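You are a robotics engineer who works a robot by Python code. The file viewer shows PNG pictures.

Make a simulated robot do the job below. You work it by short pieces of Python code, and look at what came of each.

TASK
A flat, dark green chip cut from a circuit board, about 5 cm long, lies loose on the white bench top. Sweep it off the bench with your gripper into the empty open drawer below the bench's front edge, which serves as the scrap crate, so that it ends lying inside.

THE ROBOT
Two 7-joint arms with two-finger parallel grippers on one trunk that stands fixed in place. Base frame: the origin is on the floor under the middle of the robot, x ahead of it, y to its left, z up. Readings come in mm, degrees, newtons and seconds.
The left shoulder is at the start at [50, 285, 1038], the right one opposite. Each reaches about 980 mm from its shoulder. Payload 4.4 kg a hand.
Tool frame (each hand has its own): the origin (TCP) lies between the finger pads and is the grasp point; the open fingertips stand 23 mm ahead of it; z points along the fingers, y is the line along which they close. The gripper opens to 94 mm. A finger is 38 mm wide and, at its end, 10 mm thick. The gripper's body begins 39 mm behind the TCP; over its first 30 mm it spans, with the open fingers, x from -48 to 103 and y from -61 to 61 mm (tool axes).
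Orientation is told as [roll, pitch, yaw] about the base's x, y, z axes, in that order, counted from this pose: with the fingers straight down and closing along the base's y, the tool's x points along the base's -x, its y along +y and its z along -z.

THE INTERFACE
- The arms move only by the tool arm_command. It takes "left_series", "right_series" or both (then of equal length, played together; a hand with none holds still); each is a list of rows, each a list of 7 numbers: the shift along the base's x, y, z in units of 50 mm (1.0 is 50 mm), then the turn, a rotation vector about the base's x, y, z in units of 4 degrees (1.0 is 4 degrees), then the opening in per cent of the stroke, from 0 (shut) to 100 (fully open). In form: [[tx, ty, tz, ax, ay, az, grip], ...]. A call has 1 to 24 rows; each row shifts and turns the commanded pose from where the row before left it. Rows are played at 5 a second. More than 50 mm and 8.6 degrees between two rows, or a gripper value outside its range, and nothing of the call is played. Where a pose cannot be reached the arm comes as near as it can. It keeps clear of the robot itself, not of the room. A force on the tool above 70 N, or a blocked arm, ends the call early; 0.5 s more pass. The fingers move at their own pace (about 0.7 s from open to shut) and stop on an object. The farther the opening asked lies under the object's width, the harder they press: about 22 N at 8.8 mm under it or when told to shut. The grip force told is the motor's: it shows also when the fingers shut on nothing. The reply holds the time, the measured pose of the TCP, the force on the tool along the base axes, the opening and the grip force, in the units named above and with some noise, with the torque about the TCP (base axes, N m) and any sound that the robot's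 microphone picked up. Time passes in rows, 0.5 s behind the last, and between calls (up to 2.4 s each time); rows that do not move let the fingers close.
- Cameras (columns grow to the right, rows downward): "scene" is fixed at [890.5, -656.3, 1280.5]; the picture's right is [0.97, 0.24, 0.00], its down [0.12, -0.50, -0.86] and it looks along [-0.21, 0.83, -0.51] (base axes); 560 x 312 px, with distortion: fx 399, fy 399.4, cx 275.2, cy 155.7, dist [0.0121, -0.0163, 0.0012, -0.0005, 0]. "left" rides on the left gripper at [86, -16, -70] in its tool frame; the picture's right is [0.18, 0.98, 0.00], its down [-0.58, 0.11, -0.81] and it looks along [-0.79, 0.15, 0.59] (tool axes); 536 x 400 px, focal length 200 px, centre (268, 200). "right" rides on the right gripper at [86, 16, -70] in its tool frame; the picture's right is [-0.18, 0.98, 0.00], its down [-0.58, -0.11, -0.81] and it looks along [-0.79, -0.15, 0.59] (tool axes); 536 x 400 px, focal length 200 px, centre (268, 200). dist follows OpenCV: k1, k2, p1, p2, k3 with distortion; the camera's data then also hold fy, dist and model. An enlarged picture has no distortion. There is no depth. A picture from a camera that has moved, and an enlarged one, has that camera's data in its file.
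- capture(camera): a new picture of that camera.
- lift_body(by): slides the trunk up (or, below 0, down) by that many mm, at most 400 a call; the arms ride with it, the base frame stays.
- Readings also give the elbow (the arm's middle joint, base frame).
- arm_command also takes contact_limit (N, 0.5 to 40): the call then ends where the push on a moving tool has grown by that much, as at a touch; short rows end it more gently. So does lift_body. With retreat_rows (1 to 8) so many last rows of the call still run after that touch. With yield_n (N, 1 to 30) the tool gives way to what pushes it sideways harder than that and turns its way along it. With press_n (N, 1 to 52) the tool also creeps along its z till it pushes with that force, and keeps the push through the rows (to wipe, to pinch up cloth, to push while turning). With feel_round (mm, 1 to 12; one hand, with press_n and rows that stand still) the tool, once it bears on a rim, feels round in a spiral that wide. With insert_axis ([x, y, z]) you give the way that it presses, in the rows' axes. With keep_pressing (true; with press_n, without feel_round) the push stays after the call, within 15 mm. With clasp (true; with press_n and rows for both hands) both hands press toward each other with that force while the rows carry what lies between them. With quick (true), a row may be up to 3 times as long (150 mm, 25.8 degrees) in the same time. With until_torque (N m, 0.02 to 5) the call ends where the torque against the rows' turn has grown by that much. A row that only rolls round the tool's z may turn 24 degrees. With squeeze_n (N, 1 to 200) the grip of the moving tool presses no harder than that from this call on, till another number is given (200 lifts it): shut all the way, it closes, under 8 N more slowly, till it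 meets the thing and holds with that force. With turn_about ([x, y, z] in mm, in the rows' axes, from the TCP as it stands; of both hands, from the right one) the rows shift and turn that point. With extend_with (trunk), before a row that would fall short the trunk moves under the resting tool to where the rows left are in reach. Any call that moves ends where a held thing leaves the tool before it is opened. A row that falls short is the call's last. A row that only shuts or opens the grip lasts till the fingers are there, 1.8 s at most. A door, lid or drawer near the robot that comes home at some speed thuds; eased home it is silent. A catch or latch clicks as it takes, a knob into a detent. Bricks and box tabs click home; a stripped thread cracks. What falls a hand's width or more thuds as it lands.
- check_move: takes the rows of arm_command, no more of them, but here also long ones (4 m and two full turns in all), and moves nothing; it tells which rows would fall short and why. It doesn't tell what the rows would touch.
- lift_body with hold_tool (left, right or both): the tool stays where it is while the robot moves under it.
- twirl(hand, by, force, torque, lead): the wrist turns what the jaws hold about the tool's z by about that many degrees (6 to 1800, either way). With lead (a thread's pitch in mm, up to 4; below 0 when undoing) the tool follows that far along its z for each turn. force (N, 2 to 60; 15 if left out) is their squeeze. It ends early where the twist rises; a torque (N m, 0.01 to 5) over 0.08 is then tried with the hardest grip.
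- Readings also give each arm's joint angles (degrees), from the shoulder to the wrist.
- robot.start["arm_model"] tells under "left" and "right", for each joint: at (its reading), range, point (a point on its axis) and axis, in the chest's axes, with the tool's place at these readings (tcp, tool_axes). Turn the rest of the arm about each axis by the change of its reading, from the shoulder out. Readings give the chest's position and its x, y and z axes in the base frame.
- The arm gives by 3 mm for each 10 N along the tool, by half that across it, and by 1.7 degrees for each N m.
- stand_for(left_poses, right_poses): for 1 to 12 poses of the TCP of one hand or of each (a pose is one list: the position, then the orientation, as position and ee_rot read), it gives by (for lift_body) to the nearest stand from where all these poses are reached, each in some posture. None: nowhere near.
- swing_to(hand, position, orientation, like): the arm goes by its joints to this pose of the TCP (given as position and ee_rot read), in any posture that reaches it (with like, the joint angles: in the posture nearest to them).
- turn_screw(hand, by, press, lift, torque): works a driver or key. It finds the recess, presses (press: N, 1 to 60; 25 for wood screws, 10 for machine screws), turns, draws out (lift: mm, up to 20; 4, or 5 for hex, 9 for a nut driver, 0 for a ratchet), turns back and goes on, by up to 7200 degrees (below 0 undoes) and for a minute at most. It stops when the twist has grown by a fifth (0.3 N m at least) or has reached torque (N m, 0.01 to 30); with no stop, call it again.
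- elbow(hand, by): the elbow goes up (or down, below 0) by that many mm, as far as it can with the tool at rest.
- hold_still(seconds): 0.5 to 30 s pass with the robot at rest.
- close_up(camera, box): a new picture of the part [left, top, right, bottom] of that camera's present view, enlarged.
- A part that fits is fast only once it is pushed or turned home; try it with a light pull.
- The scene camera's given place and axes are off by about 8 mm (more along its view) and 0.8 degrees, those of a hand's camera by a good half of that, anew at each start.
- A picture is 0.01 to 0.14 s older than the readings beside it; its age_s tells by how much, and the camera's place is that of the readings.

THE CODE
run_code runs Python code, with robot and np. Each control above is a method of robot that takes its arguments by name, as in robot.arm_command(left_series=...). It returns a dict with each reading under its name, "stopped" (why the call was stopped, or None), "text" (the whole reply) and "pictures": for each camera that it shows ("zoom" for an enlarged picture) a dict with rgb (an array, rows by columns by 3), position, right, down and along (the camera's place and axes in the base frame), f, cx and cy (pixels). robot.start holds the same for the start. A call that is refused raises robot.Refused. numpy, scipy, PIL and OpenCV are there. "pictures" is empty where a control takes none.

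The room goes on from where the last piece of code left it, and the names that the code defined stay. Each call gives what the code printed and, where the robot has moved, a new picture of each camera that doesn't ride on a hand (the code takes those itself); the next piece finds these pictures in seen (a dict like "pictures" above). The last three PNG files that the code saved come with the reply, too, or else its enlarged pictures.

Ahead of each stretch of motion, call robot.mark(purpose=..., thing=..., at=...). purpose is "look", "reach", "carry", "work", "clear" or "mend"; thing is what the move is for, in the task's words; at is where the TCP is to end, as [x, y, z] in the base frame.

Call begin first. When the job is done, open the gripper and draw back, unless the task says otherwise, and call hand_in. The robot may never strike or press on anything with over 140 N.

Request:
begin()

```text
The code runs in /workdir/runs/start0.
t: 0.0
left_position: [582.6, 436.0, 975.6]
left_ee_rot: [0.0, 0.0, 0.1]
left_wrist_force: [0.0, 0.2, -0.2]
left_wrist_torque: [-0.03, 0.01, 0.02]
left_grip_width: 94.1
left_grasp_force: 0.0
left_joint angles: [-36.3, 131.7, 27.8, 99.2, 121.2, -71.0, 26.8]
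left_elbow: [233.9, 590.1, 1259.1]
right_position: [581.2, -99.1, 1037.8]
right_ee_rot: [0.1, 0.0, -0.2]
right_wrist_force: [-0.8, 0.2, -0.1]
right_wrist_torque: [0.0, -0.01, 0.02]
right_grip_width: 93.8
right_grasp_force: 0.1
right_joint angles: [105.0, 27.2, -87.3, 94.5, -75.9, 98.3, -111.3]
right_elbow: [417.6, -457.4, 1140.0]
trunk travel left (down, up): [-117.0, 446.0]
chest position: [1.2, 1.1, 1038.8]
chest axes: [[1.0, 0.0, 0.0], [0.0, 1.0, 0.0], [0.0, 0.0, 1.0]]
at 0 s; pictures: scene
```

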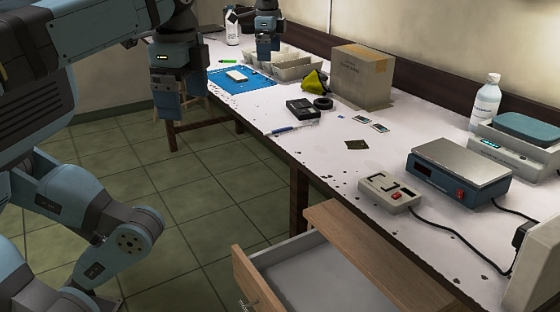

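```python
from PIL import Image
import json
print({k:(v if k not in('pictures','text') else None) for k,v in robot.start.items()})
def save(p,name,scale=1):
    im=Image.fromarray(p['rgb'])
    if scale!=1: im=im.resize((int(im.width*scale),int(im.height*scale)),Image.LANCZOS)
    im.save(name)
def info(p): return {k:v for k,v in p.items() if k!='rgb'}
s0=robot.start['pictures']['scene']; print(info(s0))
z1=robot.close_up(camera='scene',box=[200,80,560,312])['pictures']['zoom']; save(z1,'z1.png'); print(info(z1),z1['rgb'].shape)
r0=robot.capture(camera='right')['pictures']['right']; save(r0,'r0.png',2); print(info(r0))
l0=robot.capture(camera='left')['pictures']['left']; save(l0,'l0.png',2); print(info(l0))
```

```text
{'stopped': None, 'text': None, 't': 0.0, 'left_position': [582.6, 436.0, 975.6], 'left_ee_rot': [0.0, 0.0, 0.1], 'left_wrist_force': [0.0, 0.2, -0.2], 'left_wrist_torque': [-0.03, 0.01, 0.02], 'left_grip_width': 94.1, 'left_grasp_force': 0.0, 'left_joint angles': [-36.3, 131.7, 27.8, 99.2, 121.2, -71.0, 26.8], 'left_elbow': [233.9, 590.1, 1259.1], 'right_position': [581.2, -99.1, 1037.8], 'right_ee_rot': [0.1, 0.0, -0.2], 'right_wrist_force': [-0.8, 0.2, -0.1], 'right_wrist_torque': [0.0, -0.01, 0.02], 'right_grip_width': 93.8, 'right_grasp_force': 0.1, 'right_joint angles': [105.0, 27.2, -87.3, 94.5, -75.9, 98.3, -111.3], 'right_elbow': [417.6, -457.4, 1140.0], 'trunk travel left (down, up)': [-117.0, 446.0], 'chest position': [1.2, 1.1, 1038.8], 'chest axes': [[1.0, 0.0, 0.0], [0.0, 1.0, 0.0], [0.0, 0.0, 1.0]], 'pictures': None, 'arm_model': {'left': {'at': [-36.33, 131.74, 27.83, 99.17, 121.24, -70.97, 26.81], 'range': [[-66.0, 170.0], [-23.0, 147.0], [-147.0, 147.0], [2.0, 144.0], [-164.0, 164.0], [-115.0, 115.0], [-172.0, 172.0]], 'point': [[50.0, 209.4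, 0.0], [50.0, 285.0, 0.0], [99.7, 379.0, 67.6], [234.1, 592.2, 220.4], [352.8, 551.4, 188.5], [582.4, 435.6, 99.9], [582.5, 435.6, 44.9]], 'axis': [[0.0, -1.0, 0.0], [0.8056, 0.0, -0.5925], [-0.3945, -0.7461, -0.5363], [-0.0148, 0.5888, -0.8082], [-0.8441, 0.4258, 0.3257], [-0.4505, -0.8928, -0.0005], [-0.0005, -0.0003, 1.0]], 'slides': [False, False, False, False, False, False, False], 'tcp': [582.5, 435.6, -62.1], 'tool_axes': [[-1.0, -0.0006, -0.0005], [-0.0006, 1.0, 0.0003], [0.0005, 0.0003, -1.0]]}, 'right': {'at': [104.98, 27.25, -87.27, 94.53, -75.86, 98.3, -111.27], 'range': [[-66.0, 170.0], [-23.0, 147.0], [-147.0, 147.0], [2.0, 144.0], [-164.0, 164.0], [-115.0, 115.0], [-172.0, 172.0]], 'point': [[50.0, -209.4, 0.0], [50.0, -285.0, 0.0], [158.2, -342.7, 29.0], [419.3, -459.5, 99.8], [483.2, -349.3, 123.3], [581.2, -98.7, 162.9], [581.2, -98.6, 107.9]], 'axis': [[0.0, -1.0, 0.0], [0.2584, 0.0, -0.966], [0.8588, -0.4578, 0.2298], [-0.2792, -0.0424, 0.9593], [0.3602, 0.9214, 0.1456], [-0.9313, 0.3642, -0.0003], [0.0008, 0.001, -1.0]], 'slides': [False, False, False, False, False, False, False], 'tcp': [581.3, -98.5, 0.9], 'tool_axes': [[-1.0, 0.0015, -0.0008], [0.0015, 1.0, 0.001], [0.0008, 0.001, -1.0]]}}}
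{'position': array([ 890.5, -656.3, 1280.5]), 'right': array([0.9701, 0.2426, 0.    ]), 'down': array([ 0.1238, -0.4953, -0.8598]), 'along': array([-0.2086,  0.8342, -0.5105]), 'f': 399.0, 'cx': 275.2, 'cy': 155.7, 'fy': 399.4, 'dist': array([ 0.0121, -0.0163,  0.0012, -0.0005,  0.    ]), 'model': 'radial', 'age_s': 0.08}
{'position': array([ 890.5, -656.3, 1280.5]), 'right': array([0.9701, 0.2426, 0.    ]), 'down': array([ 0.1238, -0.4953, -0.8598]), 'along': array([-0.2086,  0.8342, -0.5105]), 'f': 537.5, 'cx': 174.5, 'cy': 102.0, 'age_s': 0.08} (312, 560, 3)
{'position': array([ 495.4,  -83.4, 1108.3]), 'right': array([0.185 , 0.9827, 0.0024]), 'down': array([ 0.5793, -0.1111,  0.8074]), 'along': array([ 0.7938, -0.1481, -0.5899]), 'f': 200.5, 'cx': 268.0, 'cy': 200.0, 'age_s': 0.072}
{'position': array([ 497.6,  420.7, 1044.7]), 'right': array([-0.1841,  0.9829, -0.001 ]), 'down': array([0.5802, 0.1095, 0.807 ]), 'along': array([ 0.7933,  0.148 , -0.5905]), 'f': 200.5, 'cx': 268.0, 'cy': 200.0, 'age_s': 0.075}
at 0 s; pictures: z1.png, r0.png, l0.png
```

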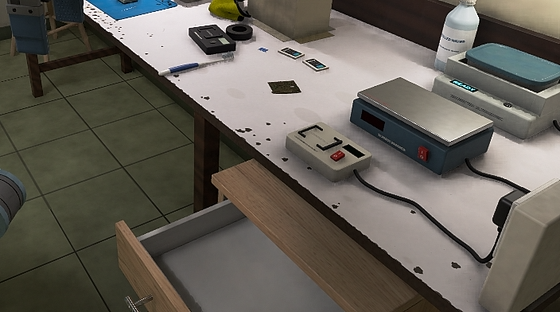

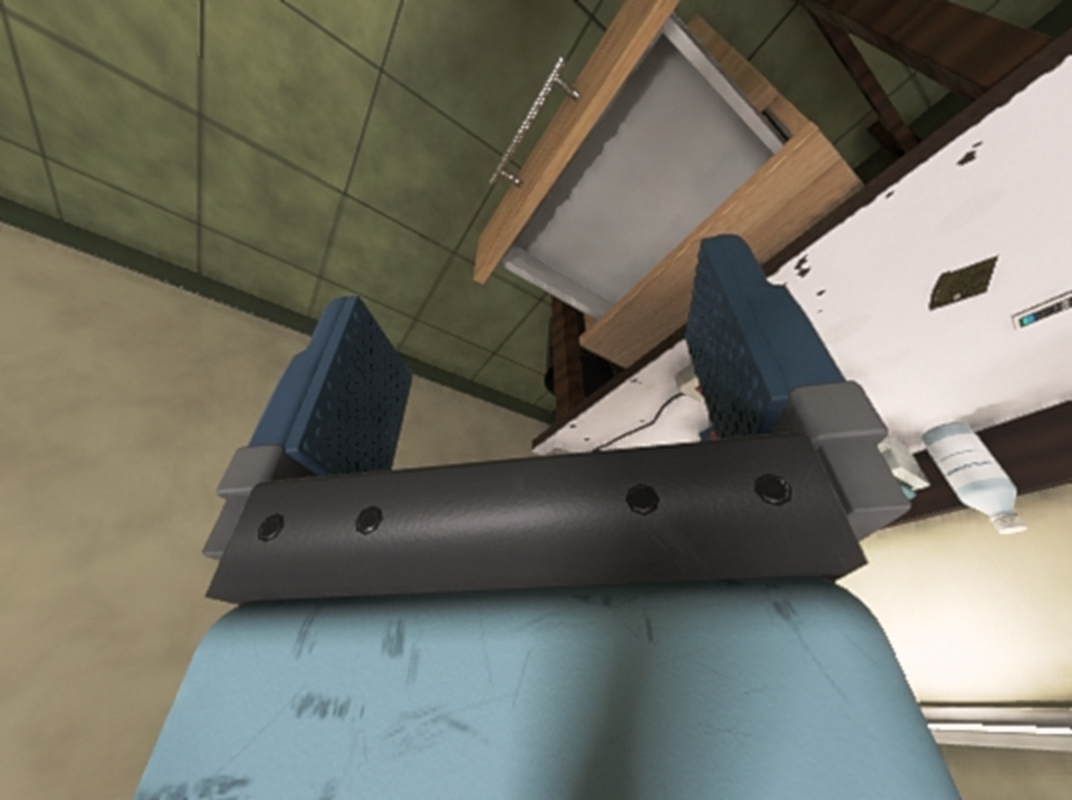

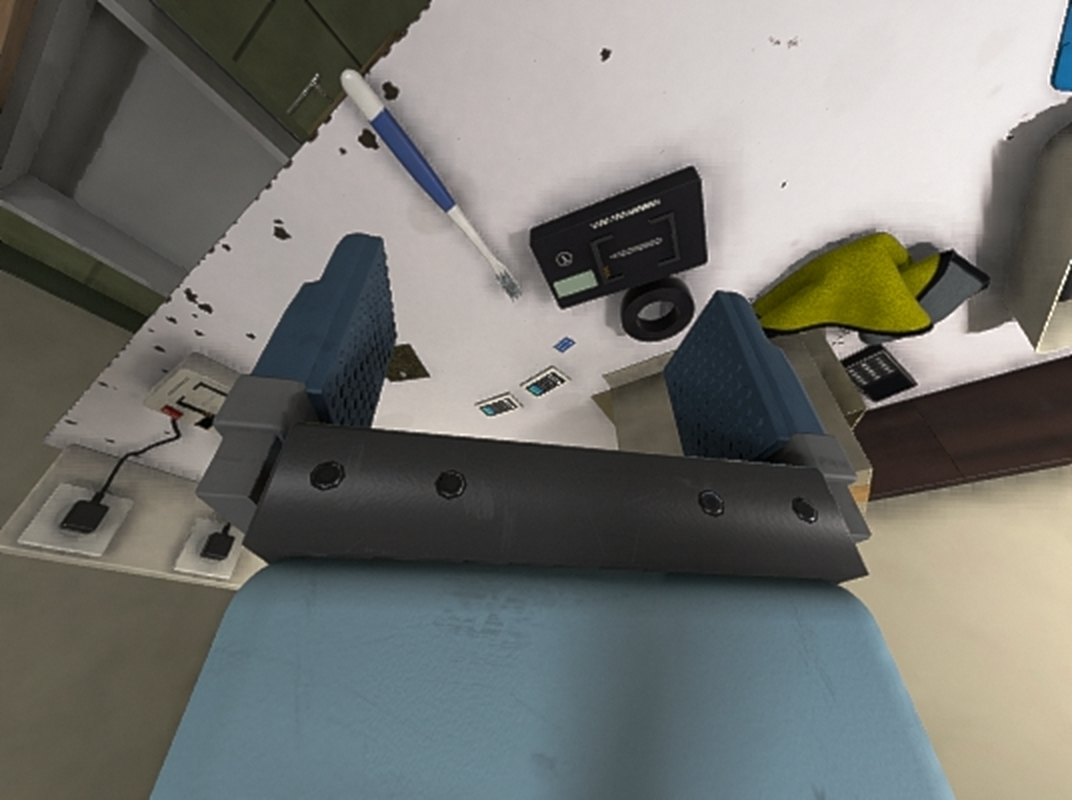

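```python
zs=robot.close_up(camera='scene',box=[310,110,410,166])['pictures']['zoom']; save(zs,'zs.png',2); print(info(zs),zs['rgb'].shape)
zr=robot.close_up(camera='right',box=[416,90,536,180])['pictures']['zoom']; save(zr,'zr.png',2); print(info(zr),zr['rgb'].shape)
zd=robot.close_up(camera='scene',box=[210,150,500,312])['pictures']['zoom']; save(zd,'zd.png',2); print(info(zd),zd['rgb'].shape)
```

```text
{'position': array([ 890.5, -656.3, 1280.5]), 'right': array([0.9701, 0.2426, 0.    ]), 'down': array([ 0.1238, -0.4953, -0.8598]), 'along': array([-0.2086,  0.8342, -0.5105]), 'f': 2221.7, 'cx': -192.1, 'cy': 254.2, 'age_s': 0.08} (312, 560, 3)
{'position': array([ 495.4,  -83.4, 1108.3]), 'right': array([0.185 , 0.9827, 0.0024]), 'down': array([ 0.5793, -0.1111,  0.8074]), 'along': array([ 0.7938, -0.1481, -0.5899]), 'f': 891.2, 'cx': -655.1, 'cy': 488.9, 'age_s': 0.072} (400, 536, 3)
{'position': array([ 890.5, -656.3, 1280.5]), 'right': array([0.9701, 0.2426, 0.    ]), 'down': array([ 0.1238, -0.4953, -0.8598]), 'along': array([-0.2086,  0.8342, -0.5105]), 'f': 770.4, 'cx': 126.1, 'cy': 11.2, 'age_s': 0.08} (312, 560, 3)
at 0 s; pictures: zs.png, zr.png, zd.png
```

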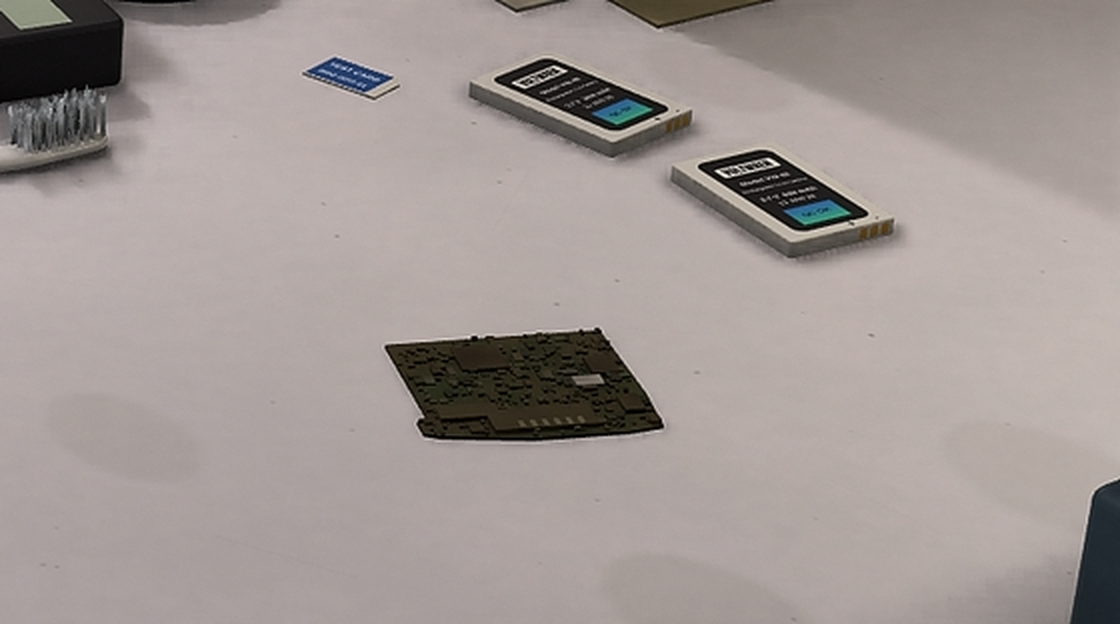

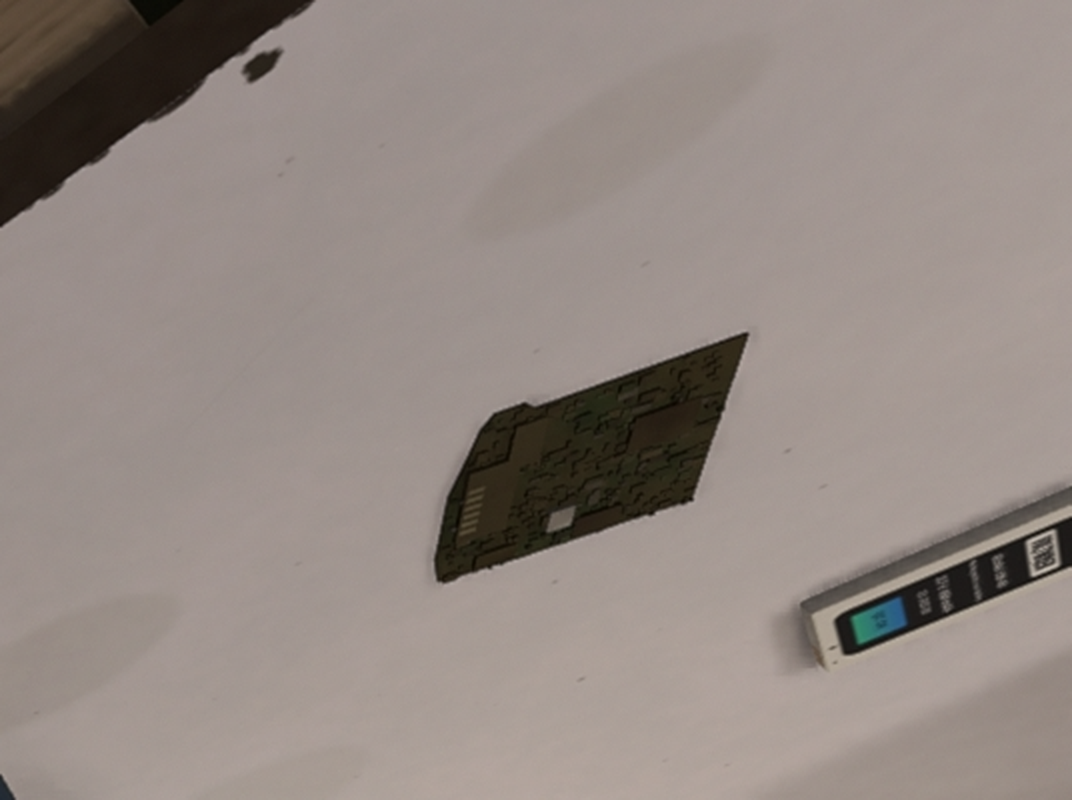

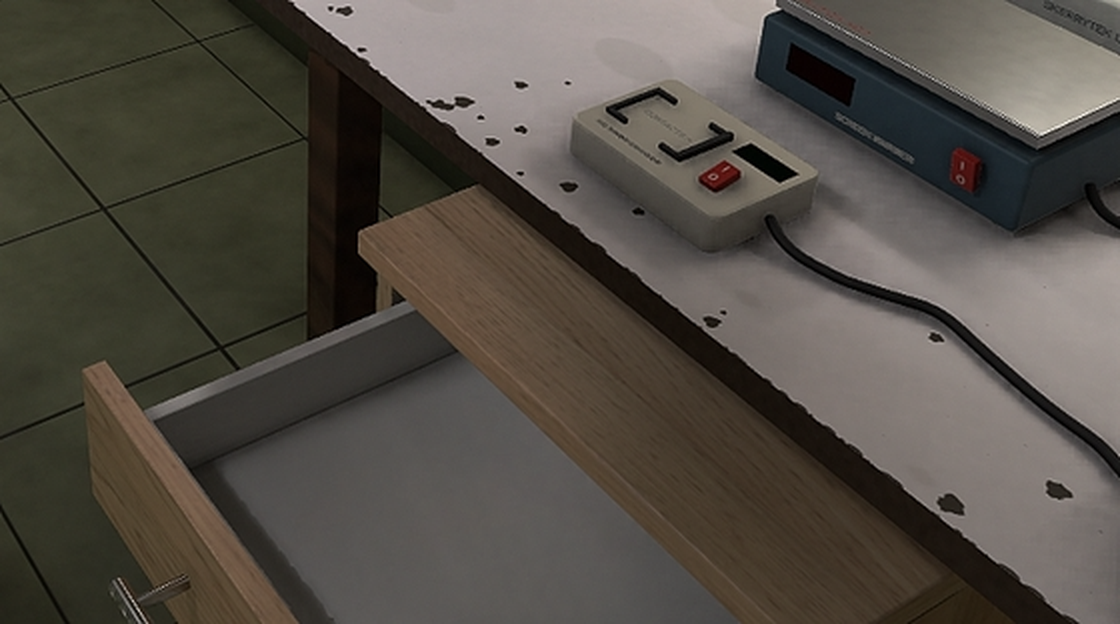

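```python
import cv2
def ray(p,u,v):
    if 'dist' in p:
        K=np.array([[p['f'],0,p['cx']],[0,p['fy'],p['cy']],[0,0,1]])
        x,y=cv2.undistortPoints(np.array([[[u,v]]],float),K,np.array(p['dist']))[0,0]
    else: x,y=(u-p['cx'])/p['f'],(v-p['cy'])/p['f']
    d=np.array(p['along'])+x*np.array(p['right'])+y*np.array(p['down'])
    return np.array(p['position'],float),d/np.linalg.norm(d)
def tri(*rs):
    A=np.zeros((3,3));b=np.zeros(3)
    for o,d in rs:
        M=np.eye(3)-np.outer(d,d);A+=M;b+=M@o
    X=np.linalg.solve(A,b)
    return X.round(1),[round(float(np.linalg.norm(np.cross(X-o,d))),1) for o,d in rs]
def onz(r,z):
    o,d=r;return (o+d*(z-o[2])/d[2]).round(1)
def proj(p,X):
    v=np.array(X,float)-p['position'];z=v@p['along']
    return np.array([p['cx']+p['f']*(v@p['right'])/z,p['cy']+p['f']*(v@p['down'])/z])
def r2(p,u,v): return ray(p,(u+.5)/2-.5,(v+.5)/2-.5)
for a,b in [((386,346),(748,333)),((600,331),(693,500)),((664,428),(440,582)),((424,436),(496,412)),((588,380),(560,520))]:
    print(tri(r2(zs,*a),r2(zr,*b)))
print('cab top corner',tri(r2(zd,359,233),r2(r0,816,124)))
print('drawer front top far corner', r2(zd,84,370))
zr2=robot.close_up(camera='right',box=[220,0,460,190])['pictures']['zoom']; save(zr2,'zr2.png',2); print(info(zr2))
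zl=robot.close_up(camera='left',box=[0,0,300,224])['pictures']['zoom']; save(zl,'zl.png',2); print(info(zl))
save(s0,'s0.png',2)
```

```text
(array([838.3, 358.1, 733.9]), [3.1, 3.1])
(array([891.1, 377.9, 735.3]), [2.6, 2.6])
(array([909.2, 328.2, 736.4]), [2.8, 2.8])
(array([851.8, 311.6, 734.9]), [3.4, 3.4])
(array([889.6, 345.1, 738. ]), [2.9, 2.9])
cab top corner (array([746.1, 209.1, 577.5]), [9.4, 9.4])
drawer front top far corner (array([ 890.5, -656.3, 1280.5]), array([-0.27833178,  0.67521134, -0.68309667]))
{'position': array([ 495.4,  -83.4, 1108.3]), 'right': array([0.185 , 0.9827, 0.0024]), 'down': array([ 0.5793, -0.1111,  0.8074]), 'along': array([ 0.7938, -0.1481, -0.5899]), 'f': 422.2, 'cx': 116.4, 'cy': 421.1, 'age_s': 0.072}
{'position': array([ 497.6,  420.7, 1044.7]), 'right': array([-0.1841,  0.9829, -0.001 ]), 'down': array([0.5802, 0.1095, 0.807 ]), 'along': array([ 0.7933,  0.148 , -0.5905]), 'f': 358.1, 'cx': 478.6, 'cy': 357.1, 'age_s': 0.075}
at 0 s; pictures: zr2.png, zl.png, s0.png
```

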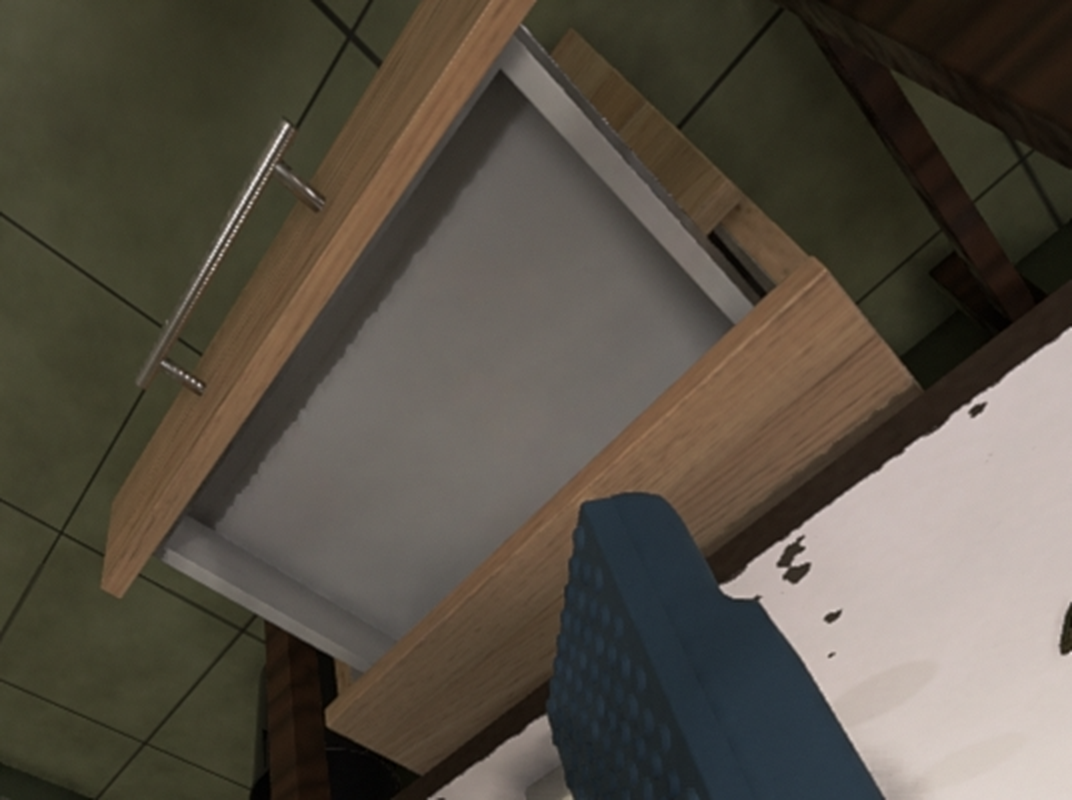

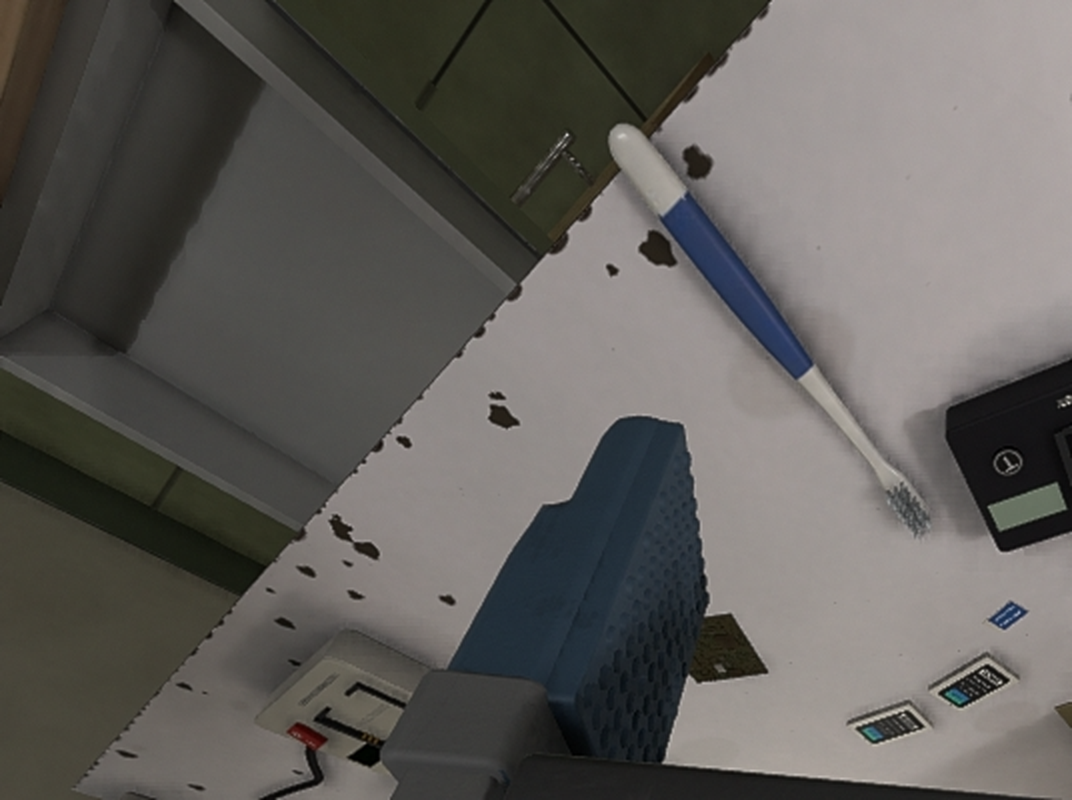

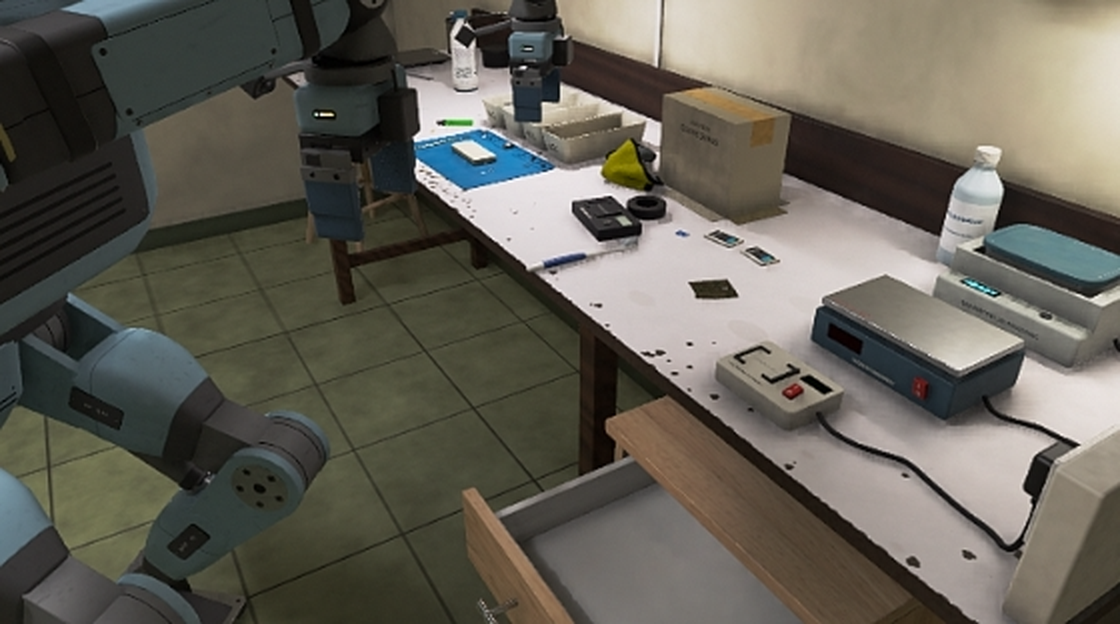

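```python
print('cab corner',tri(r2(zd,359,233),r2(zr2,826,272)))
print('cab corner bottom',tri(r2(zd,359,253),r2(zr2,813,257)))
print('drawer side/front top',tri(r2(zd,143,413),r2(zr2,523,27)))
print('drawer floor corner',tri(r2(zd,192,468),r2(zr2,503,70)))
# spots
print('spot',tri(r2(zd,463,101),r2(zr2,797,573),r2(zl,366,549)))
print('spot',tri(r2(zd,521,85),r2(zr2,833,616),r2(zl,447,599)))
print('spot',tri(r2(zd,343,10),r2(r0,968,157),r2(zl,502,416)))
print('chip corner',tri(r2(zs,386,346),r2(zr,748,333),r2(zl,731,613)))
print('chip corner',tri(r2(zs,600,331),r2(zr,693,500),r2(zl,768,673)))
print('chip corner RL',tri(r2(zr,748,333),r2(zl,731,613)))
Z=735
print('edge scene',[onz(r2(zd,*p),Z) for p in [(296,3),(425,110),(600,243),(830,428),(1070,620)]])
print('edge right',[onz(r2(zr2,*p),Z) for p in [(1070,328),(725,582),(430,797)]])
print('edge left',[onz(r2(zl,*p),Z) for p in [(768,3),(520,284),(265,570),(76,789)]])
print('toothbrush',onz(r2(zl,622,135),Z+8),onz(r2(zl,925,530),Z+8))
print('tester',[onz(r2(zd,*p),Z) for p in [(570,152),(715,252),(815,205)]], onz(r2(zd,668,80),Z+30))
print('batteries',[onz(r2(zs,*p),Z) for p in [(470,95),(612,156),(670,183),(790,257),(893,237),(305,77),(376,99)]])
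print('warmer',[onz(r2(zd,*p),Z) for p in [(756,80),(1015,232)]])
for zc in (560,577,600):
  print(zc,'cab front',[onz(r2(zr2,*p),zc) for p in [(826,272),(328,727)]],[onz(r2(zd,*p),zc) for p in [(359,233),(760,620)]])
```

```text
cab corner (array([748.4, 209.1, 580.6]), [6.2, 6.2])
cab corner bottom (array([748.5, 210. , 561.2]), [6.8, 6.8])
drawer side/front top (array([629.7,  48.4, 529.3]), [10.1, 10.1])
drawer floor corner (array([659. ,  51.4, 480.3]), [13.1, 13.1])
spot (array([817.4, 153.8, 742.2]), [7.2, 3.9, 3.8])
spot (array([851.1, 182.3, 741.6]), [6.9, 3.7, 3.8])
spot (array([720.1, 251.9, 740.3]), [8.0, 5.0, 4.2])
chip corner (array([834.2, 346.5, 739.8]), [6.5, 4.1, 4.3])
chip corner (array([886.9, 367. , 740.5]), [5.7, 3.9, 3.9])
chip corner RL (array([827.6, 344. , 742.2]), [0.1, 0.1])
edge scene [array([690.7, 269.3, 735. ]), array([799.6, 156.8, 735. ]), array([914.4,  48.4, 735. ]), array([1029.3,  -67.6,  735. ]), array([1119.4, -157.8,  735. ])]
edge right [array([711.2, 225.5, 735. ]), array([817.4, 120.9, 735. ]), array([970.4, -32.2, 735. ])]
edge left [array([556.7, 371.5, 735. ]), array([658. , 271.3, 735. ]), array([849.1,  81.3, 735. ]), array([1159.3, -222.9,  735. ])]
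toothbrush [597.1 323.3 743. ] [744. 449. 743.]
tester [array([891.9, 132.8, 735. ]), array([976.7,  55.8, 735. ]), array([1033.1,  113.8,  735. ])] [945.1 181.3 765. ]
batteries [array([847.7, 518.5, 735. ]), array([889.2, 488.3, 735. ]), array([905.6, 475.2, 735. ]), array([938.5, 438.1, 735. ]), array([965. , 456.7, 735. ]), array([800.7, 519.1, 735. ]), array([822. , 509.3, 735. ])]
warmer [array([1004.,  244.,  735.]), array([1141.1,  115.2,  735. ])]
560 cab front [array([752.7, 214.8, 560. ]), array([1071. , -101.1,  560. ])] [array([747.3, 242.9, 560. ]), array([1026.1,  -39.6,  560. ])]
577 cab front [array([744.7, 205.6, 577. ]), array([1053.2, -100.6,  577. ])] [array([750.6, 221.6, 577. ]), array([1022.9,  -54.2,  577. ])]
600 cab front [array([733.9, 193.1, 600. ]), array([1029. ,  -99.9,  600. ])] [array([755.2, 192.9, 600. ]), array([1018.6,  -73.8,  600. ])]
at 0 s; pictures: none, as the robot has not moved
```

```python
zf=robot.close_up(camera='scene',box=[130,70,230,126])['pictures']['zoom']; save(zf,'zf.png',2)
zl2=robot.close_up(camera='left',box=[160,140,250,207])['pictures']['zoom']; save(zl2,'zl2.png',2)
zf2=robot.close_up(camera='scene',box=[220,15,314,67])['pictures']['zoom']; save(zf2,'zf2.png',2)
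from scipy.optimize import least_squares
from scipy.spatial.transform import Rotation as Rot
obs={ # name: list of (cam, ray)
'cA':[('s',r2(zs,386,346)),('r',r2(zr,748,333)),('l',r2(zl,731,613))],
'cB':[('s',r2(zs,600,331)),('r',r2(zr,693,500)),('l',r2(zl,768,673))],
'cC':[('s',r2(zs,664,428)),('r',r2(zr,440,582))],
'cD':[('s',r2(zs,424,436)),('r',r2(zr,496,412))],
'sp1':[('s',r2(zd,463,101)),('r',r2(zr2,797,573)),('l',r2(zl,366,549))],
'sp2':[('s',r2(zd,521,85)),('r',r2(zr2,833,616)),('l',r2(zl,447,599))],
'sp3':[('s',r2(zd,343,10)),('r',r2(r0,968,157)),('l',r2(zl,502,416))],
'sp4':[('s',r2(zd,362,49)),('r',r2(zr,262,65)),('l',r2(zl,404,441))],
'sp5':[('s',r2(zd,568,187)),('l',r2(zl,284,623))],
'sp6':[('s',r2(zd,712,321)),('l',r2(zl,184,686))],
'sim':[('s',r2(zs,349,76)),('l',r2(zl,1008,615))],
'cab':[('s',r2(zd,361,233)),('r',r2(zr2,826,272))],
'dr':[('s',r2(zd,143,413)),('r',r2(zr2,523,27))],
}
names=list(obs); cams='srl'
bench=[n for n in names if n not in('cab','dr')]
X0=np.array([tri(*[r for c,r in obs[n]])[0] for n in names])
def corr(P,c,r):
    i=cams.index(c);q=P[6*i:6*i+6];return r[0]+q[:3],Rot.from_rotvec(np.radians(q[3:])).apply(r[1])
def res(P):
    out=[];X=P[19:].reshape(-1,3)
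    for i,c in enumerate(cams):
        s=(6,.5) if c=='s' else (3,.3)
        out+=list(P[6*i:6*i+3]/s[0])+list(P[6*i+3:6*i+6]/s[1])
    for n,x in zip(names,X):
        for c,r in obs[n]:
            o,d=corr(P,c,r);v=x-o;out+=list(np.cross(v/np.linalg.norm(v),d)/0.0015)
        if n in bench: out.append((x[2]-P[18]-(1 if n[0]=='c' else 0))/.5)
    return out
sol=least_squares(res,np.r_[np.zeros(18),740,X0.ravel()]);P=sol.x
print(P[:18].reshape(3,6).round(2),P[18],sol.cost)
def tn(X): return np.array([(X[0]-X[1])/2**.5,(X[0]+X[1])/2**.5]).round(1)
for n,x in zip(names,P[19:].reshape(-1,3)): print(n,x.round(1),tn(x))
Z=P[18]
print('edge',[tn(onz(corr(P,'s',r2(zd,*p)),Z)) for p in [(296,3),(425,110),(600,243),(830,428)]],[tn(onz(corr(P,'l',r2(zl,*p)),Z)) for p in [(768,3),(520,284),(265,570)]])
print('tester',[(onz(corr(P,'s',r2(zd,*p)),Z),tn(onz(corr(P,'s',r2(zd,*p)),Z))) for p in [(570,152),(715,252),(815,205)]])
zdr=P[19:].reshape(-1,3)[-1][2]
print('drawer rim',[tn(onz(corr(P,'r',r2(zr2,*p)),zdr)) for p in [(523,27),(760,300),(163,558),(360,675)]],[tn(onz(corr(P,'l',r2(zl,*p)),zdr)) for p in [(180,3),(508,293),(0,368),(296,532)]])
```

```text
[[-2.62 -8.9   0.53  0.25  0.46  0.55]
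 [ 1.38  4.24 -1.18  0.17  0.06  0.06]
 [-0.73 -2.01  1.05  0.16 -0.   -0.1 ]] 746.5514835194077 6.935711013031207
cA [822.7 343.2 747.4] [339.  824.4]
cB [874.9 363.5 747.6] [361.6 875.7]
cC [893.6 317.2 747.5] [407.6 856.2]
cD [836.6 299.1 747.5] [380.1 803.1]
sp1 [808.3 154.  746.6] [462.6 680.4]
sp2 [841.2 182.2 746.5] [465.9 723.7]
sp3 [711.7 250.3 746.5] [326.3 680.3]
sp4 [734.  201.7 746.6] [376.4 661.6]
sp5 [879.7  79.  746.7] [566.2 677.9]
sp6 [960.  -20.5 746.7] [693.4 664.3]
sim [795.2 505.  746.5] [205.2 919.3]
cab [737.7 202.8 592.4] [378.2 665. ]
dr [620.5  46.5 536.4] [405.9 471.7]
edge [array([300.7, 656.6]), array([457.4, 654.3]), array([614.4, 659. ]), array([776.1, 658.5])] [array([128.6, 654.6]), array([266.1, 655.1]), array([525.3, 655.4])]
tester [(array([877.5, 115.2, 746.6]), array([539. , 701.9])), (array([961.7,  38.8, 746.6]), array([652.6, 707.5])), (array([1016.6,   96.1,  746.6]), array([650.9, 786.8]))]
drawer rim [array([405.9, 471.2]), array([405.5, 687.5]), array([767.9, 479. ]), array([773.6, 687.8])] [array([427.3, 489.8]), array([426.2, 659.1]), array([778.7, 478.4]), array([778.5, 659.5])]
at 0 s; pictures: zf.png, zl2.png, zf2.png
```

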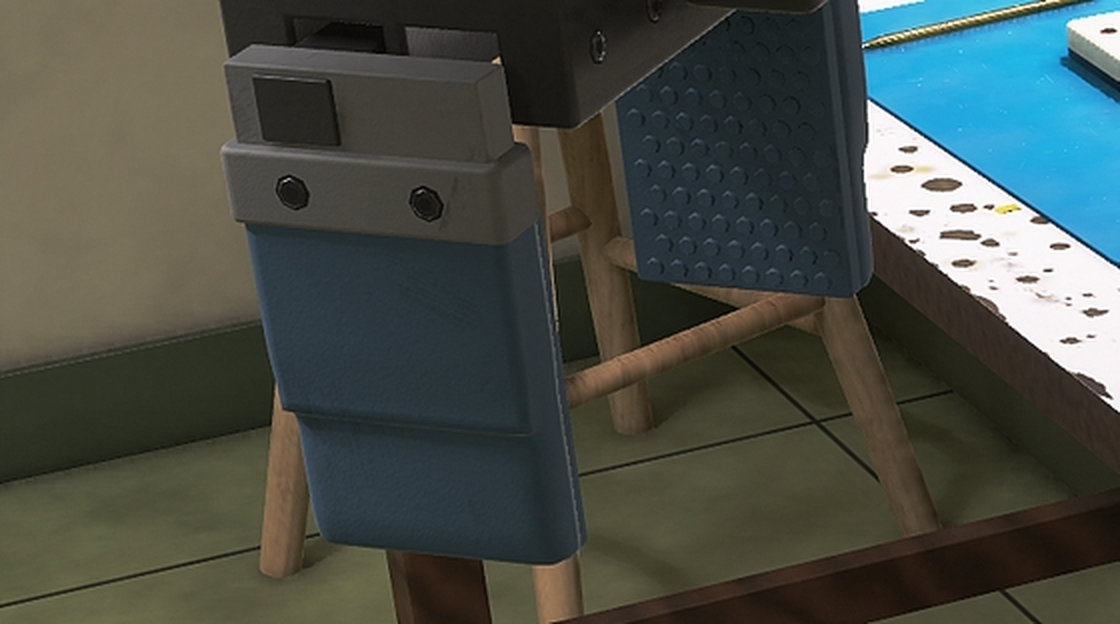

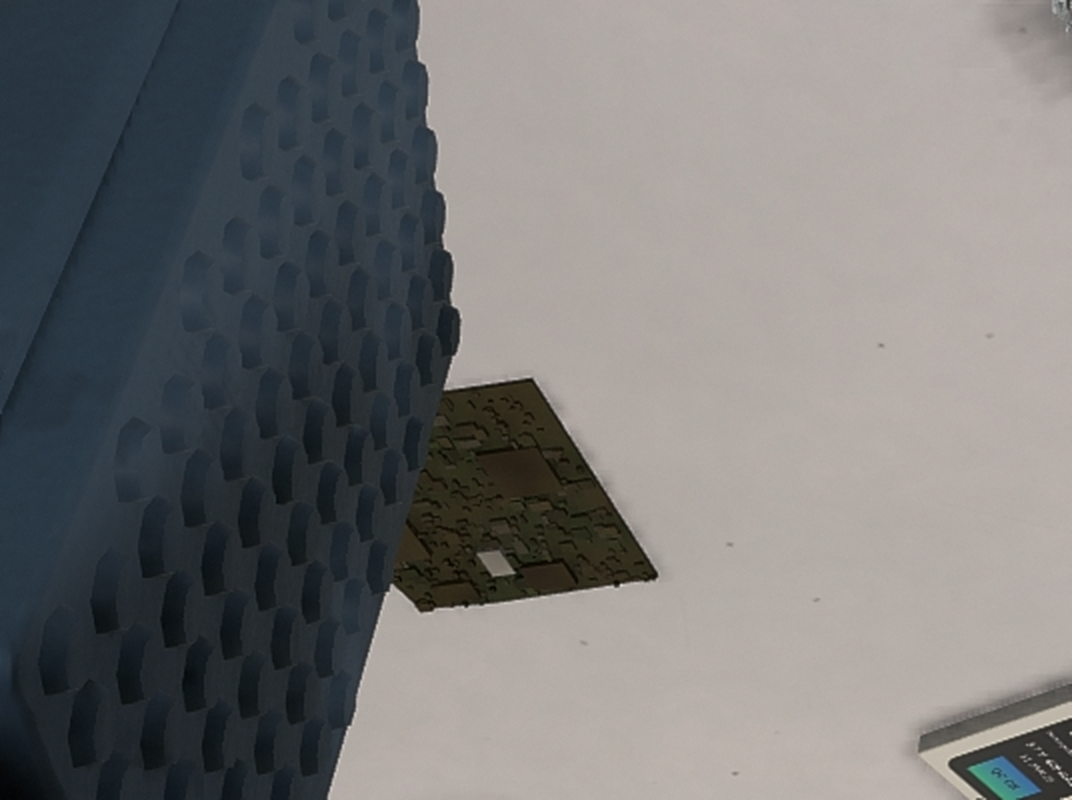

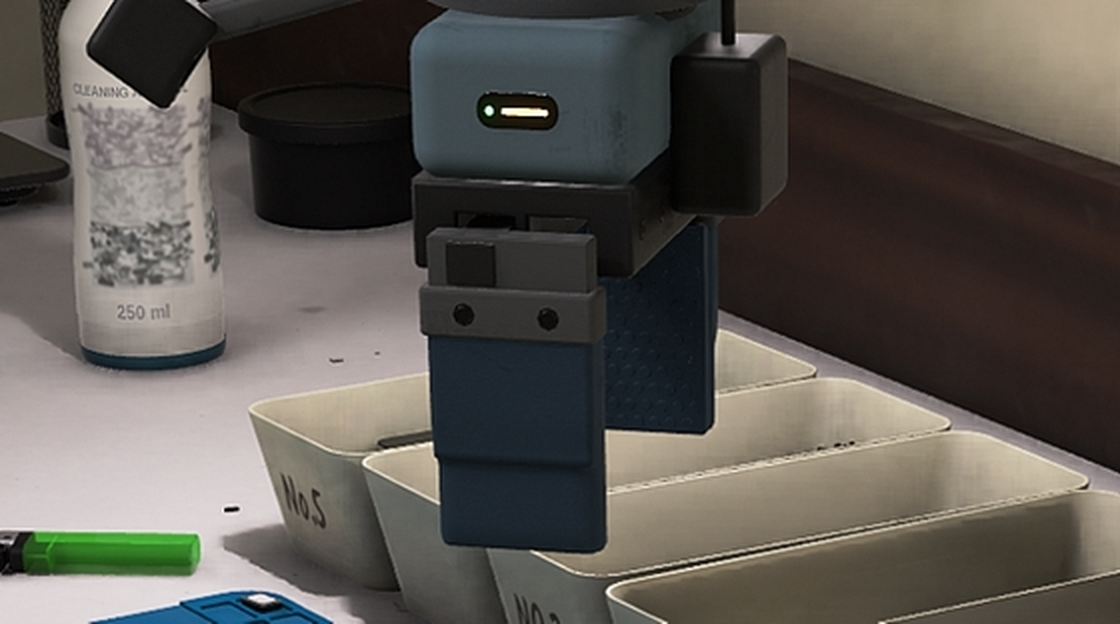

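```python
def sweep_path(p0,yaw0,yaw1=-28,turn_len=95,lead=14,n_end=640,ds=1.0):
    # TCP path; the blade's yaw turns on the way, heading leads the blade's normal a little
    pts=[np.r_[p0[:2],yaw0]];s=0;p=np.array(p0[:2],float)
    while (p[0]+p[1])/2**.5>n_end:
        s+=ds;f=np.clip((s-lead)/turn_len,0,1);yaw=yaw0+(yaw1-yaw0)*f
        h=np.radians(yaw);p=p+ds*np.array([np.sin(h),-np.cos(h)]);pts.append(np.r_[p,yaw])
    return np.array(pts)
pp=sweep_path(np.array([841,374.]),21,yaw1=-22,turn_len=100)
for q in pp[::25]:
    h=np.radians(q[2]);c=q[:2]+35*np.array([np.sin(h),-np.cos(h)])
    print(q.round(1),'chip',c.round(0),tn(c),'to tester corner',np.linalg.norm(c-[872,120]).round(0))
print(len(pp))
cur=np.array([582.6,436.0,975.6]);tgt=np.array([841,374,792.])
rows=[list((tgt-cur)/50)+[0,0,21/4,0],[0,0,-23/50,0,0,0,0]]
w=pp[::25]
for a,b in zip(w[:-1],w[1:]): rows.append([(b[0]-a[0])/50,(b[1]-a[1])/50,0,0,0,(b[2]-a[2])/4,0])
print(robot.check_move(left_series=[[float(x) for x in r] for r in rows])['text'])
print(robot.stand_for(left_poses=[[float(q[0]),float(q[1]),769,0,0,float(q[2])] for q in w[:12]])['text'])
```

```text
[841. 374.  21.] chip [854. 341.] [362.2 844.9] to tester corner 222.0
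[849.5 350.5  16.3] chip [859. 317.] [383.5 831.7] to tester corner 197.0
[854.1 326.    5.5] chip [857. 291.] [400.5 812.2] to tester corner 172.0
[854.1 301.   -5.2] chip [851. 266.] [413.5 789.9] to tester corner 148.0
[849.4 276.5 -16. ] chip [840. 243.] [422.1 765.5] to tester corner 127.0
[840.7 253.1 -22. ] chip [828. 221.] [429.2 741.2] to tester corner 110.0
[831.3 229.9 -22. ] chip [818. 197.] [438.9 718.2] to tester corner 94.0
[821.9 206.7 -22. ] chip [809. 174.] [448.7 695.2] to tester corner 83.0
[812.6 183.5 -22. ] chip [799. 151.] [458.5 672.1] to tester corner 79.0
[803.2 160.4 -22. ] chip [790. 128.] [468.3 649.1] to tester corner 82.0
[793.9 137.2 -22. ] chip [781. 105.] [478.  626.1] to tester corner 93.0
271
left hand would fall short: row 1, 2, 3, 4, 5, 6, 7, 8, 9, 10, 11, 12 (row 1: joint 1, 2 at its end (1 is at the shoulder); short by 122.0 mm and 8.0 degrees; another posture of the arm reaches the last pose; with extend_with the robot looks for a place from which the rows are in reach)
by: None
at 0 s; pictures: scene
```

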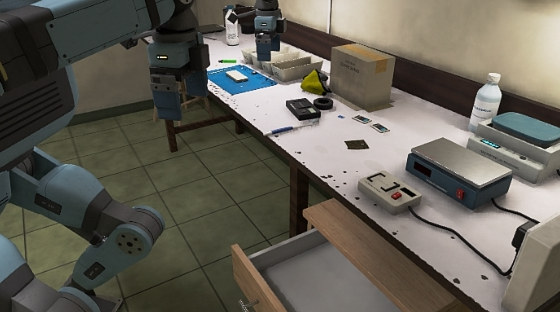

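```python
M=robot.start['arm_model']['left']
at=np.array(M['at']);rng=np.array(M['range']);pt=np.array(M['point']);ax=np.array(M['axis']);ax/=np.linalg.norm(ax,axis=1)[:,None]
tcp0=np.array(M['tcp']);T0=np.array(M['tool_axes']).T
chest=np.array(robot.start['chest position'])
def fk(q,chest=chest,full=False):
    R=np.eye(3);t=np.zeros(3);ps=[]
    for i in range(7):
        ps.append(R@pt[i]+t+chest)
        Ri=Rot.from_rotvec(ax[i]*np.radians(q[i]-at[i])).as_matrix()
        t=R@(pt[i]-Ri@pt[i])+t;R=R@Ri
    return (R@tcp0+t+chest,R@T0,np.array(ps)) if full else (R@tcp0+t+chest,R@T0)
D=np.diag([-1.,1,-1])
def Rof(rpy): return Rot.from_euler('xyz',rpy,degrees=True).as_matrix()@D
def ik(p,rpy,q0,w=0.01,chest=chest):
    Rt=Rof(rpy)
    def f(q):
        x,R=fk(q,chest);return np.r_[x-p,Rot.from_matrix(R@Rt.T).as_rotvec()*300,w*(q-q0)]
    s=least_squares(f,np.clip(q0,rng[:,0]+1.1,rng[:,1]-1.1),bounds=(rng[:,0]+1,rng[:,1]-1))
    return s.x,np.linalg.norm(s.fun[:6])
for j4 in (2,5,10,15,20,25,30,35,40):
    q=at.copy();q[3]=j4;ps=fk(q,full=True)[2];print(j4,np.linalg.norm(ps[5]-ps[1]).round(1))
rs=np.random.default_rng(0);sols=[]
for k in range(25):
    q,e=ik(np.array([841,374,792.]),[0,0,21],rs.uniform(rng[:,0],rng[:,1]),w=0.002)
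    if e<1: sols.append(q);print(q.round(0),fk(q,full=True)[2][3].round(0))
for q in w:
    print(q.round(0),robot.stand_for(left_poses=[[float(q[0]),float(q[1]),769,0,0,float(q[2])]])['text'])
```

```text
2 820.6
5 821.0
10 820.4
15 818.2
20 814.5
25 809.2
30 802.4
35 794.1
40 784.2
[  95.   17. -136.   32.  132.  -73.   27.] [ 456.  399. 1060.]
[  97.   -2.  146.   32. -144.  -70.    5.] [ 470.  280. 1073.]
[ 86.  -9.  98.  32. -95. -82.  -2.] [ 468.  239. 1007.]
[  70.   14.  -27.   32. -150.   98. -157.] [443. 377. 915.]
[  78.   21.  -68.   32. -111.   90. -150.] [443. 418. 963.]
[  82.   22.  -83.   32.  -97.   86. -149.] [445. 424. 986.]
[  69.   10.  -13.   32.   16. -100.   19.] [444. 356. 905.]
[ 70.  15. -30.  32.  34. -98.  24.] [442. 382. 917.]
[ 72.  16. -38.  32.  41. -96.  25.] [442. 392. 925.]
[ 72.  16. -38.  32.  41. -96.  25.] [442. 392. 925.]
[  68.    8.   -7.   32.    9. -100.   17.] [445. 345. 903.]
[  89.   21. -110.   32.  -73.   79. -150.] [ 450.  419. 1026.]
[  68.    7.   -0.   32.    3. -100.   15.] [446. 335. 902.]
[841. 374.  21.] by: None
[849. 350.  16.] by: None
[854. 326.   6.] by: None
[854. 301.  -5.] by: None
[849. 276. -16.] by: None
[841. 253. -22.] by: None
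[831. 230. -22.] by: None
[822. 207. -22.] by: -100.0
[813. 184. -22.] by: -100.0
[803. 160. -22.] by: -100.0
[794. 137. -22.] by: -100.0
at 0 s; pictures: scene
```

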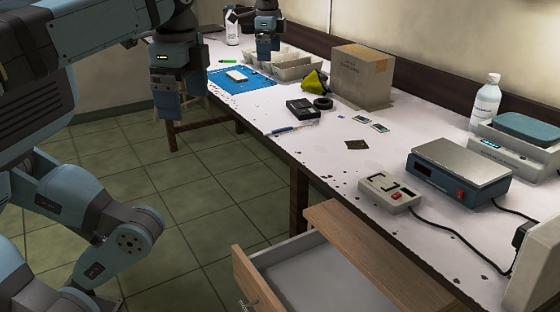

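```python
def segd(p,a,b):
    t=np.clip((p-a)@(b-a)/((b-a)@(b-a)),0,1);return np.linalg.norm(p-a-t*(b-a))
def swing(q0,q1,n=21): return [fk(q0+(q1-q0)*s,full=True) for s in np.linspace(0,1,n)]
for T in ([841,374,850.],[800,385,880.],[700,410,930.]):
    T=np.array(T);out=[]
    for k in range(40):
        q,e=ik(T,[0,0,21],rs.uniform(rng[:,0],rng[:,1]),w=0.002)
        if e<1:
            sw=swing(at,q);out.append((max(segd(s[0],cur,T) for s in sw),min(s[0][2] for s in sw),q))
    out.sort(key=lambda o:o[0]);print(T)
    for o in out[:6]: print(round(o[0]),round(o[1]),o[2].round(0))
q,e=ik(np.array([841,374,850.]),[0,0,21],np.array([95,17,-130,32,130,-73,27.]))
print(q.round(0))
for s in swing(at,q,11): print(s[0].round(0),s[1][:,2].round(2),'elbow',s[2][3].round(0),'wrist',s[2][5].round(0))
def sc(u,v,z): return onz(corr(P,'s',r2(s0,u,v)),z)
print('box base',sc(663,183,Z),sc(745,222,Z),sc(781,205,Z))
for h in (880,900,920,940): print(h,sc(752,123,h))
print('bins',sc(565,163,Z),sc(635,148,Z),sc(495,125,Z),'bottle',sc(464,90,Z),'cloth',sc(630,185,Z))
for T,yaw in (([841,374,769.],21),([854,326,769.],5),([845,326,769.],5),([835,326,769.],5)):
    print(T,robot.check_move(left_series=[[float(x) for x in (np.array(T)-cur)/50]+[0,0,yaw/4,0]])['text'])
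```

```text
[841. 374. 850.]
409 650 [ 90.  23. -98.  34.  97. -86.  32.]
409 649 [ 91.  23. -99.  34.  98. -85.  32.]
409 664 [ 88.  23. -88.  34.  88. -89.  32.]
410 630 [  94.   22. -111.   34.  108.  -82.   31.]
411 679 [ 84.  23. -76.  34.  78. -92.  32.]
415 603 [  98.   20. -127.   34.  123.  -78.   29.]
[800. 385. 880.]
360 716 [ 94.  32. -99.  52.  97. -87.  40.]
373 759 [  74.   27.  -49.   52.   57. -106.   35.]
395 766 [  67.   18.  -21.   52.   29. -114.   26.]
396 766 [  66.   18.  -20.   52.   28. -114.   26.]
396 766 [  66.   18.  -20.   52.   28. -114.   26.]
396 766 [  66.   18.  -20.   52.   28. -114.   26.]
[700. 410. 930.]
8 930 [-52. 146.  30.  78. 131. -66.  39.]
11 930 [-65. 136.  56.  78. 111. -79.  47.]
180 930 [ -61.  138.   50.   78.  -65.   76. -134.]
187 930 [ -65.  136.   56.   78.  -69.   79. -133.]
297 791 [ 113.   45. -120.   78.  108.  -81.   48.]
297 796 [ 111.   46. -117.   78.  107.  -82.   48.]
[  99.   19. -132.   34.  128.  -77.   28.]
[584. 437. 977.] [ 0.  0. -1.] elbow [ 235.  593. 1259.] wrist [ 584.  437. 1139.]
[554. 593. 984.] [ 0.07 -0.08 -0.99] elbow [ 153.  646. 1231.] wrist [ 542.  605. 1145.]
[503. 705. 937.] [ 0.13 -0.19 -0.97] elbow [  93.  683. 1171.] wrist [ 482.  736. 1095.]
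[466. 757. 848.] [ 0.16 -0.34 -0.93] elbow [  66.  703. 1091.] wrist [440. 812. 998.]
[463. 748. 744.] [ 0.15 -0.48 -0.86] elbow [  78.  705. 1009.] wrist [438. 826. 884.]
[495. 690. 655.] [ 0.09 -0.6  -0.8 ] elbow [125. 689. 942.] wrist [480. 787. 784.]
[552. 607. 603.] [-0.01 -0.65 -0.76] elbow [198. 656. 903.] wrist [553. 713. 726.]
[621. 522. 593.] [-0.11 -0.62 -0.78] elbow [282. 609. 900.] wrist [639. 623. 719.]
[695. 453. 628.] [-0.18 -0.49 -0.85] elbow [362. 550. 935.] wrist [724. 533. 766.]
[772. 406. 711.] [-0.15 -0.28 -0.95] elbow [ 421.  483. 1003.] wrist [796. 451. 865.]
[841. 374. 850.] [-0. -0. -1.] elbow [ 450.  409. 1091.] wrist [ 841.  374. 1012.]
box base [735.8 717.5 746.6] [889.2 575.5 746.6] [945.2 662.4 746.6]
880 [880.5 677.8 880. ]
900 [880.8 610.8 900. ]
920 [881.2 543.8 920. ]
940 [881.6 476.9 940. ]
bins [536.8 778.6 746.6] [654.4 898.1 746.6] [328.4 979.3 746.6] bottle [ 161.5 1239.3  746.6] cloth [679.1 693.6 746.6]
[841, 374, 769.0] left hand would fall short: row 1 (row 1: joint 1, 2 at its end (1 is at the shoulder); short by 133.0 mm and 8.0 degrees; another posture of the arm reaches the last pose; with extend_with the robot looks for a place from which the rows are in reach)
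[854, 326, 769.0] left hand would fall short: row 1 (row 1: joint 1, 2 at its end (1 is at the shoulder); short by 157.0 mm and 2.0 degrees; another posture of the arm reaches the last pose; with extend_with the robot looks for a place from which the rows are in reach)
[845, 326, 769.0] left hand would fall short: row 1 (row 1: joint 1, 2 at its end (1 is at the shoulder); short by 149.0 mm and 2.0 degrees; another posture of the arm reaches the last pose; with extend_with the robot looks for a place from which the rows are in reach)
[835, 326, 769.0] left hand would fall short: row 1 (row 1: joint 1, 2 at its end (1 is at the shoulder); short by 141.0 mm and 2.0 degrees; another posture of the arm reaches the last pose; with extend_with the robot looks for a place from which the rows are in reach)
at 0 s; pictures: scene
```

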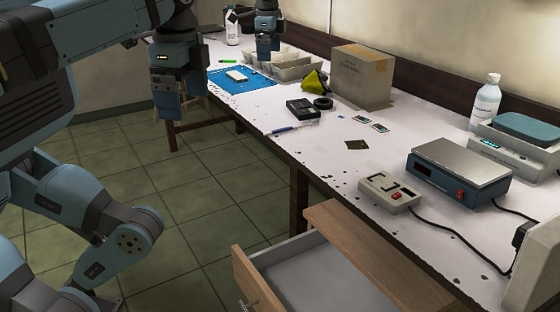

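```python
q,e=ik(np.array([815,380,895.]),[0,0,21],np.array([90,27,-88,45,88,-88,36.]));print(q.round(0),e)
robot.mark(purpose='reach',thing='dark green circuit board chip',at=[841,374,769])
try:
    r=robot.swing_to(hand='left',position=[815,380,895],orientation=[0,0,21],like=[float(x) for x in q.round(0)]);print(r['text'])
except robot.Refused as ex: print('refused',ex)
```

```text
[ 91.  30. -88.  46.  89. -92.  38.] 0.0001473468561823966
t: 5.9
left_position: [815.3, 379.1, 894.1]
left_ee_rot: [0.1, -0.1, 21.1]
left_wrist_force: [0.1, 0.0, 0.2]
left_wrist_torque: [0.03, 0.05, 0.01]
left_grip_width: 94.1
left_grasp_force: 0.0
left_joint angles: [89.5, 29.3, -84.4, 45.8, 85.9, -93.6, 37.4]
left_elbow: [425.8, 472.0, 1032.8]
right_position: [581.2, -99.1, 1037.9]
right_ee_rot: [0.1, -0.1, -0.2]
right_wrist_force: [-0.8, 0.3, -0.8]
right_wrist_torque: [-0.04, -0.01, 0.02]
right_grip_width: 93.8
right_grasp_force: 0.0
right_joint angles: [105.2, 27.2, -87.1, 94.4, -75.7, 98.5, -111.3]
right_elbow: [421.1, -458.3, 1135.2]
trunk travel left (down, up): [-117.0, 446.0]
chest position: [0.4, 0.3, 1034.1]
chest axes: [[1.0, 0.0, 0.0], [0.0, 1.0, 0.0], [0.0, 0.0, 1.0]]
at 6 s; pictures: scene
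```

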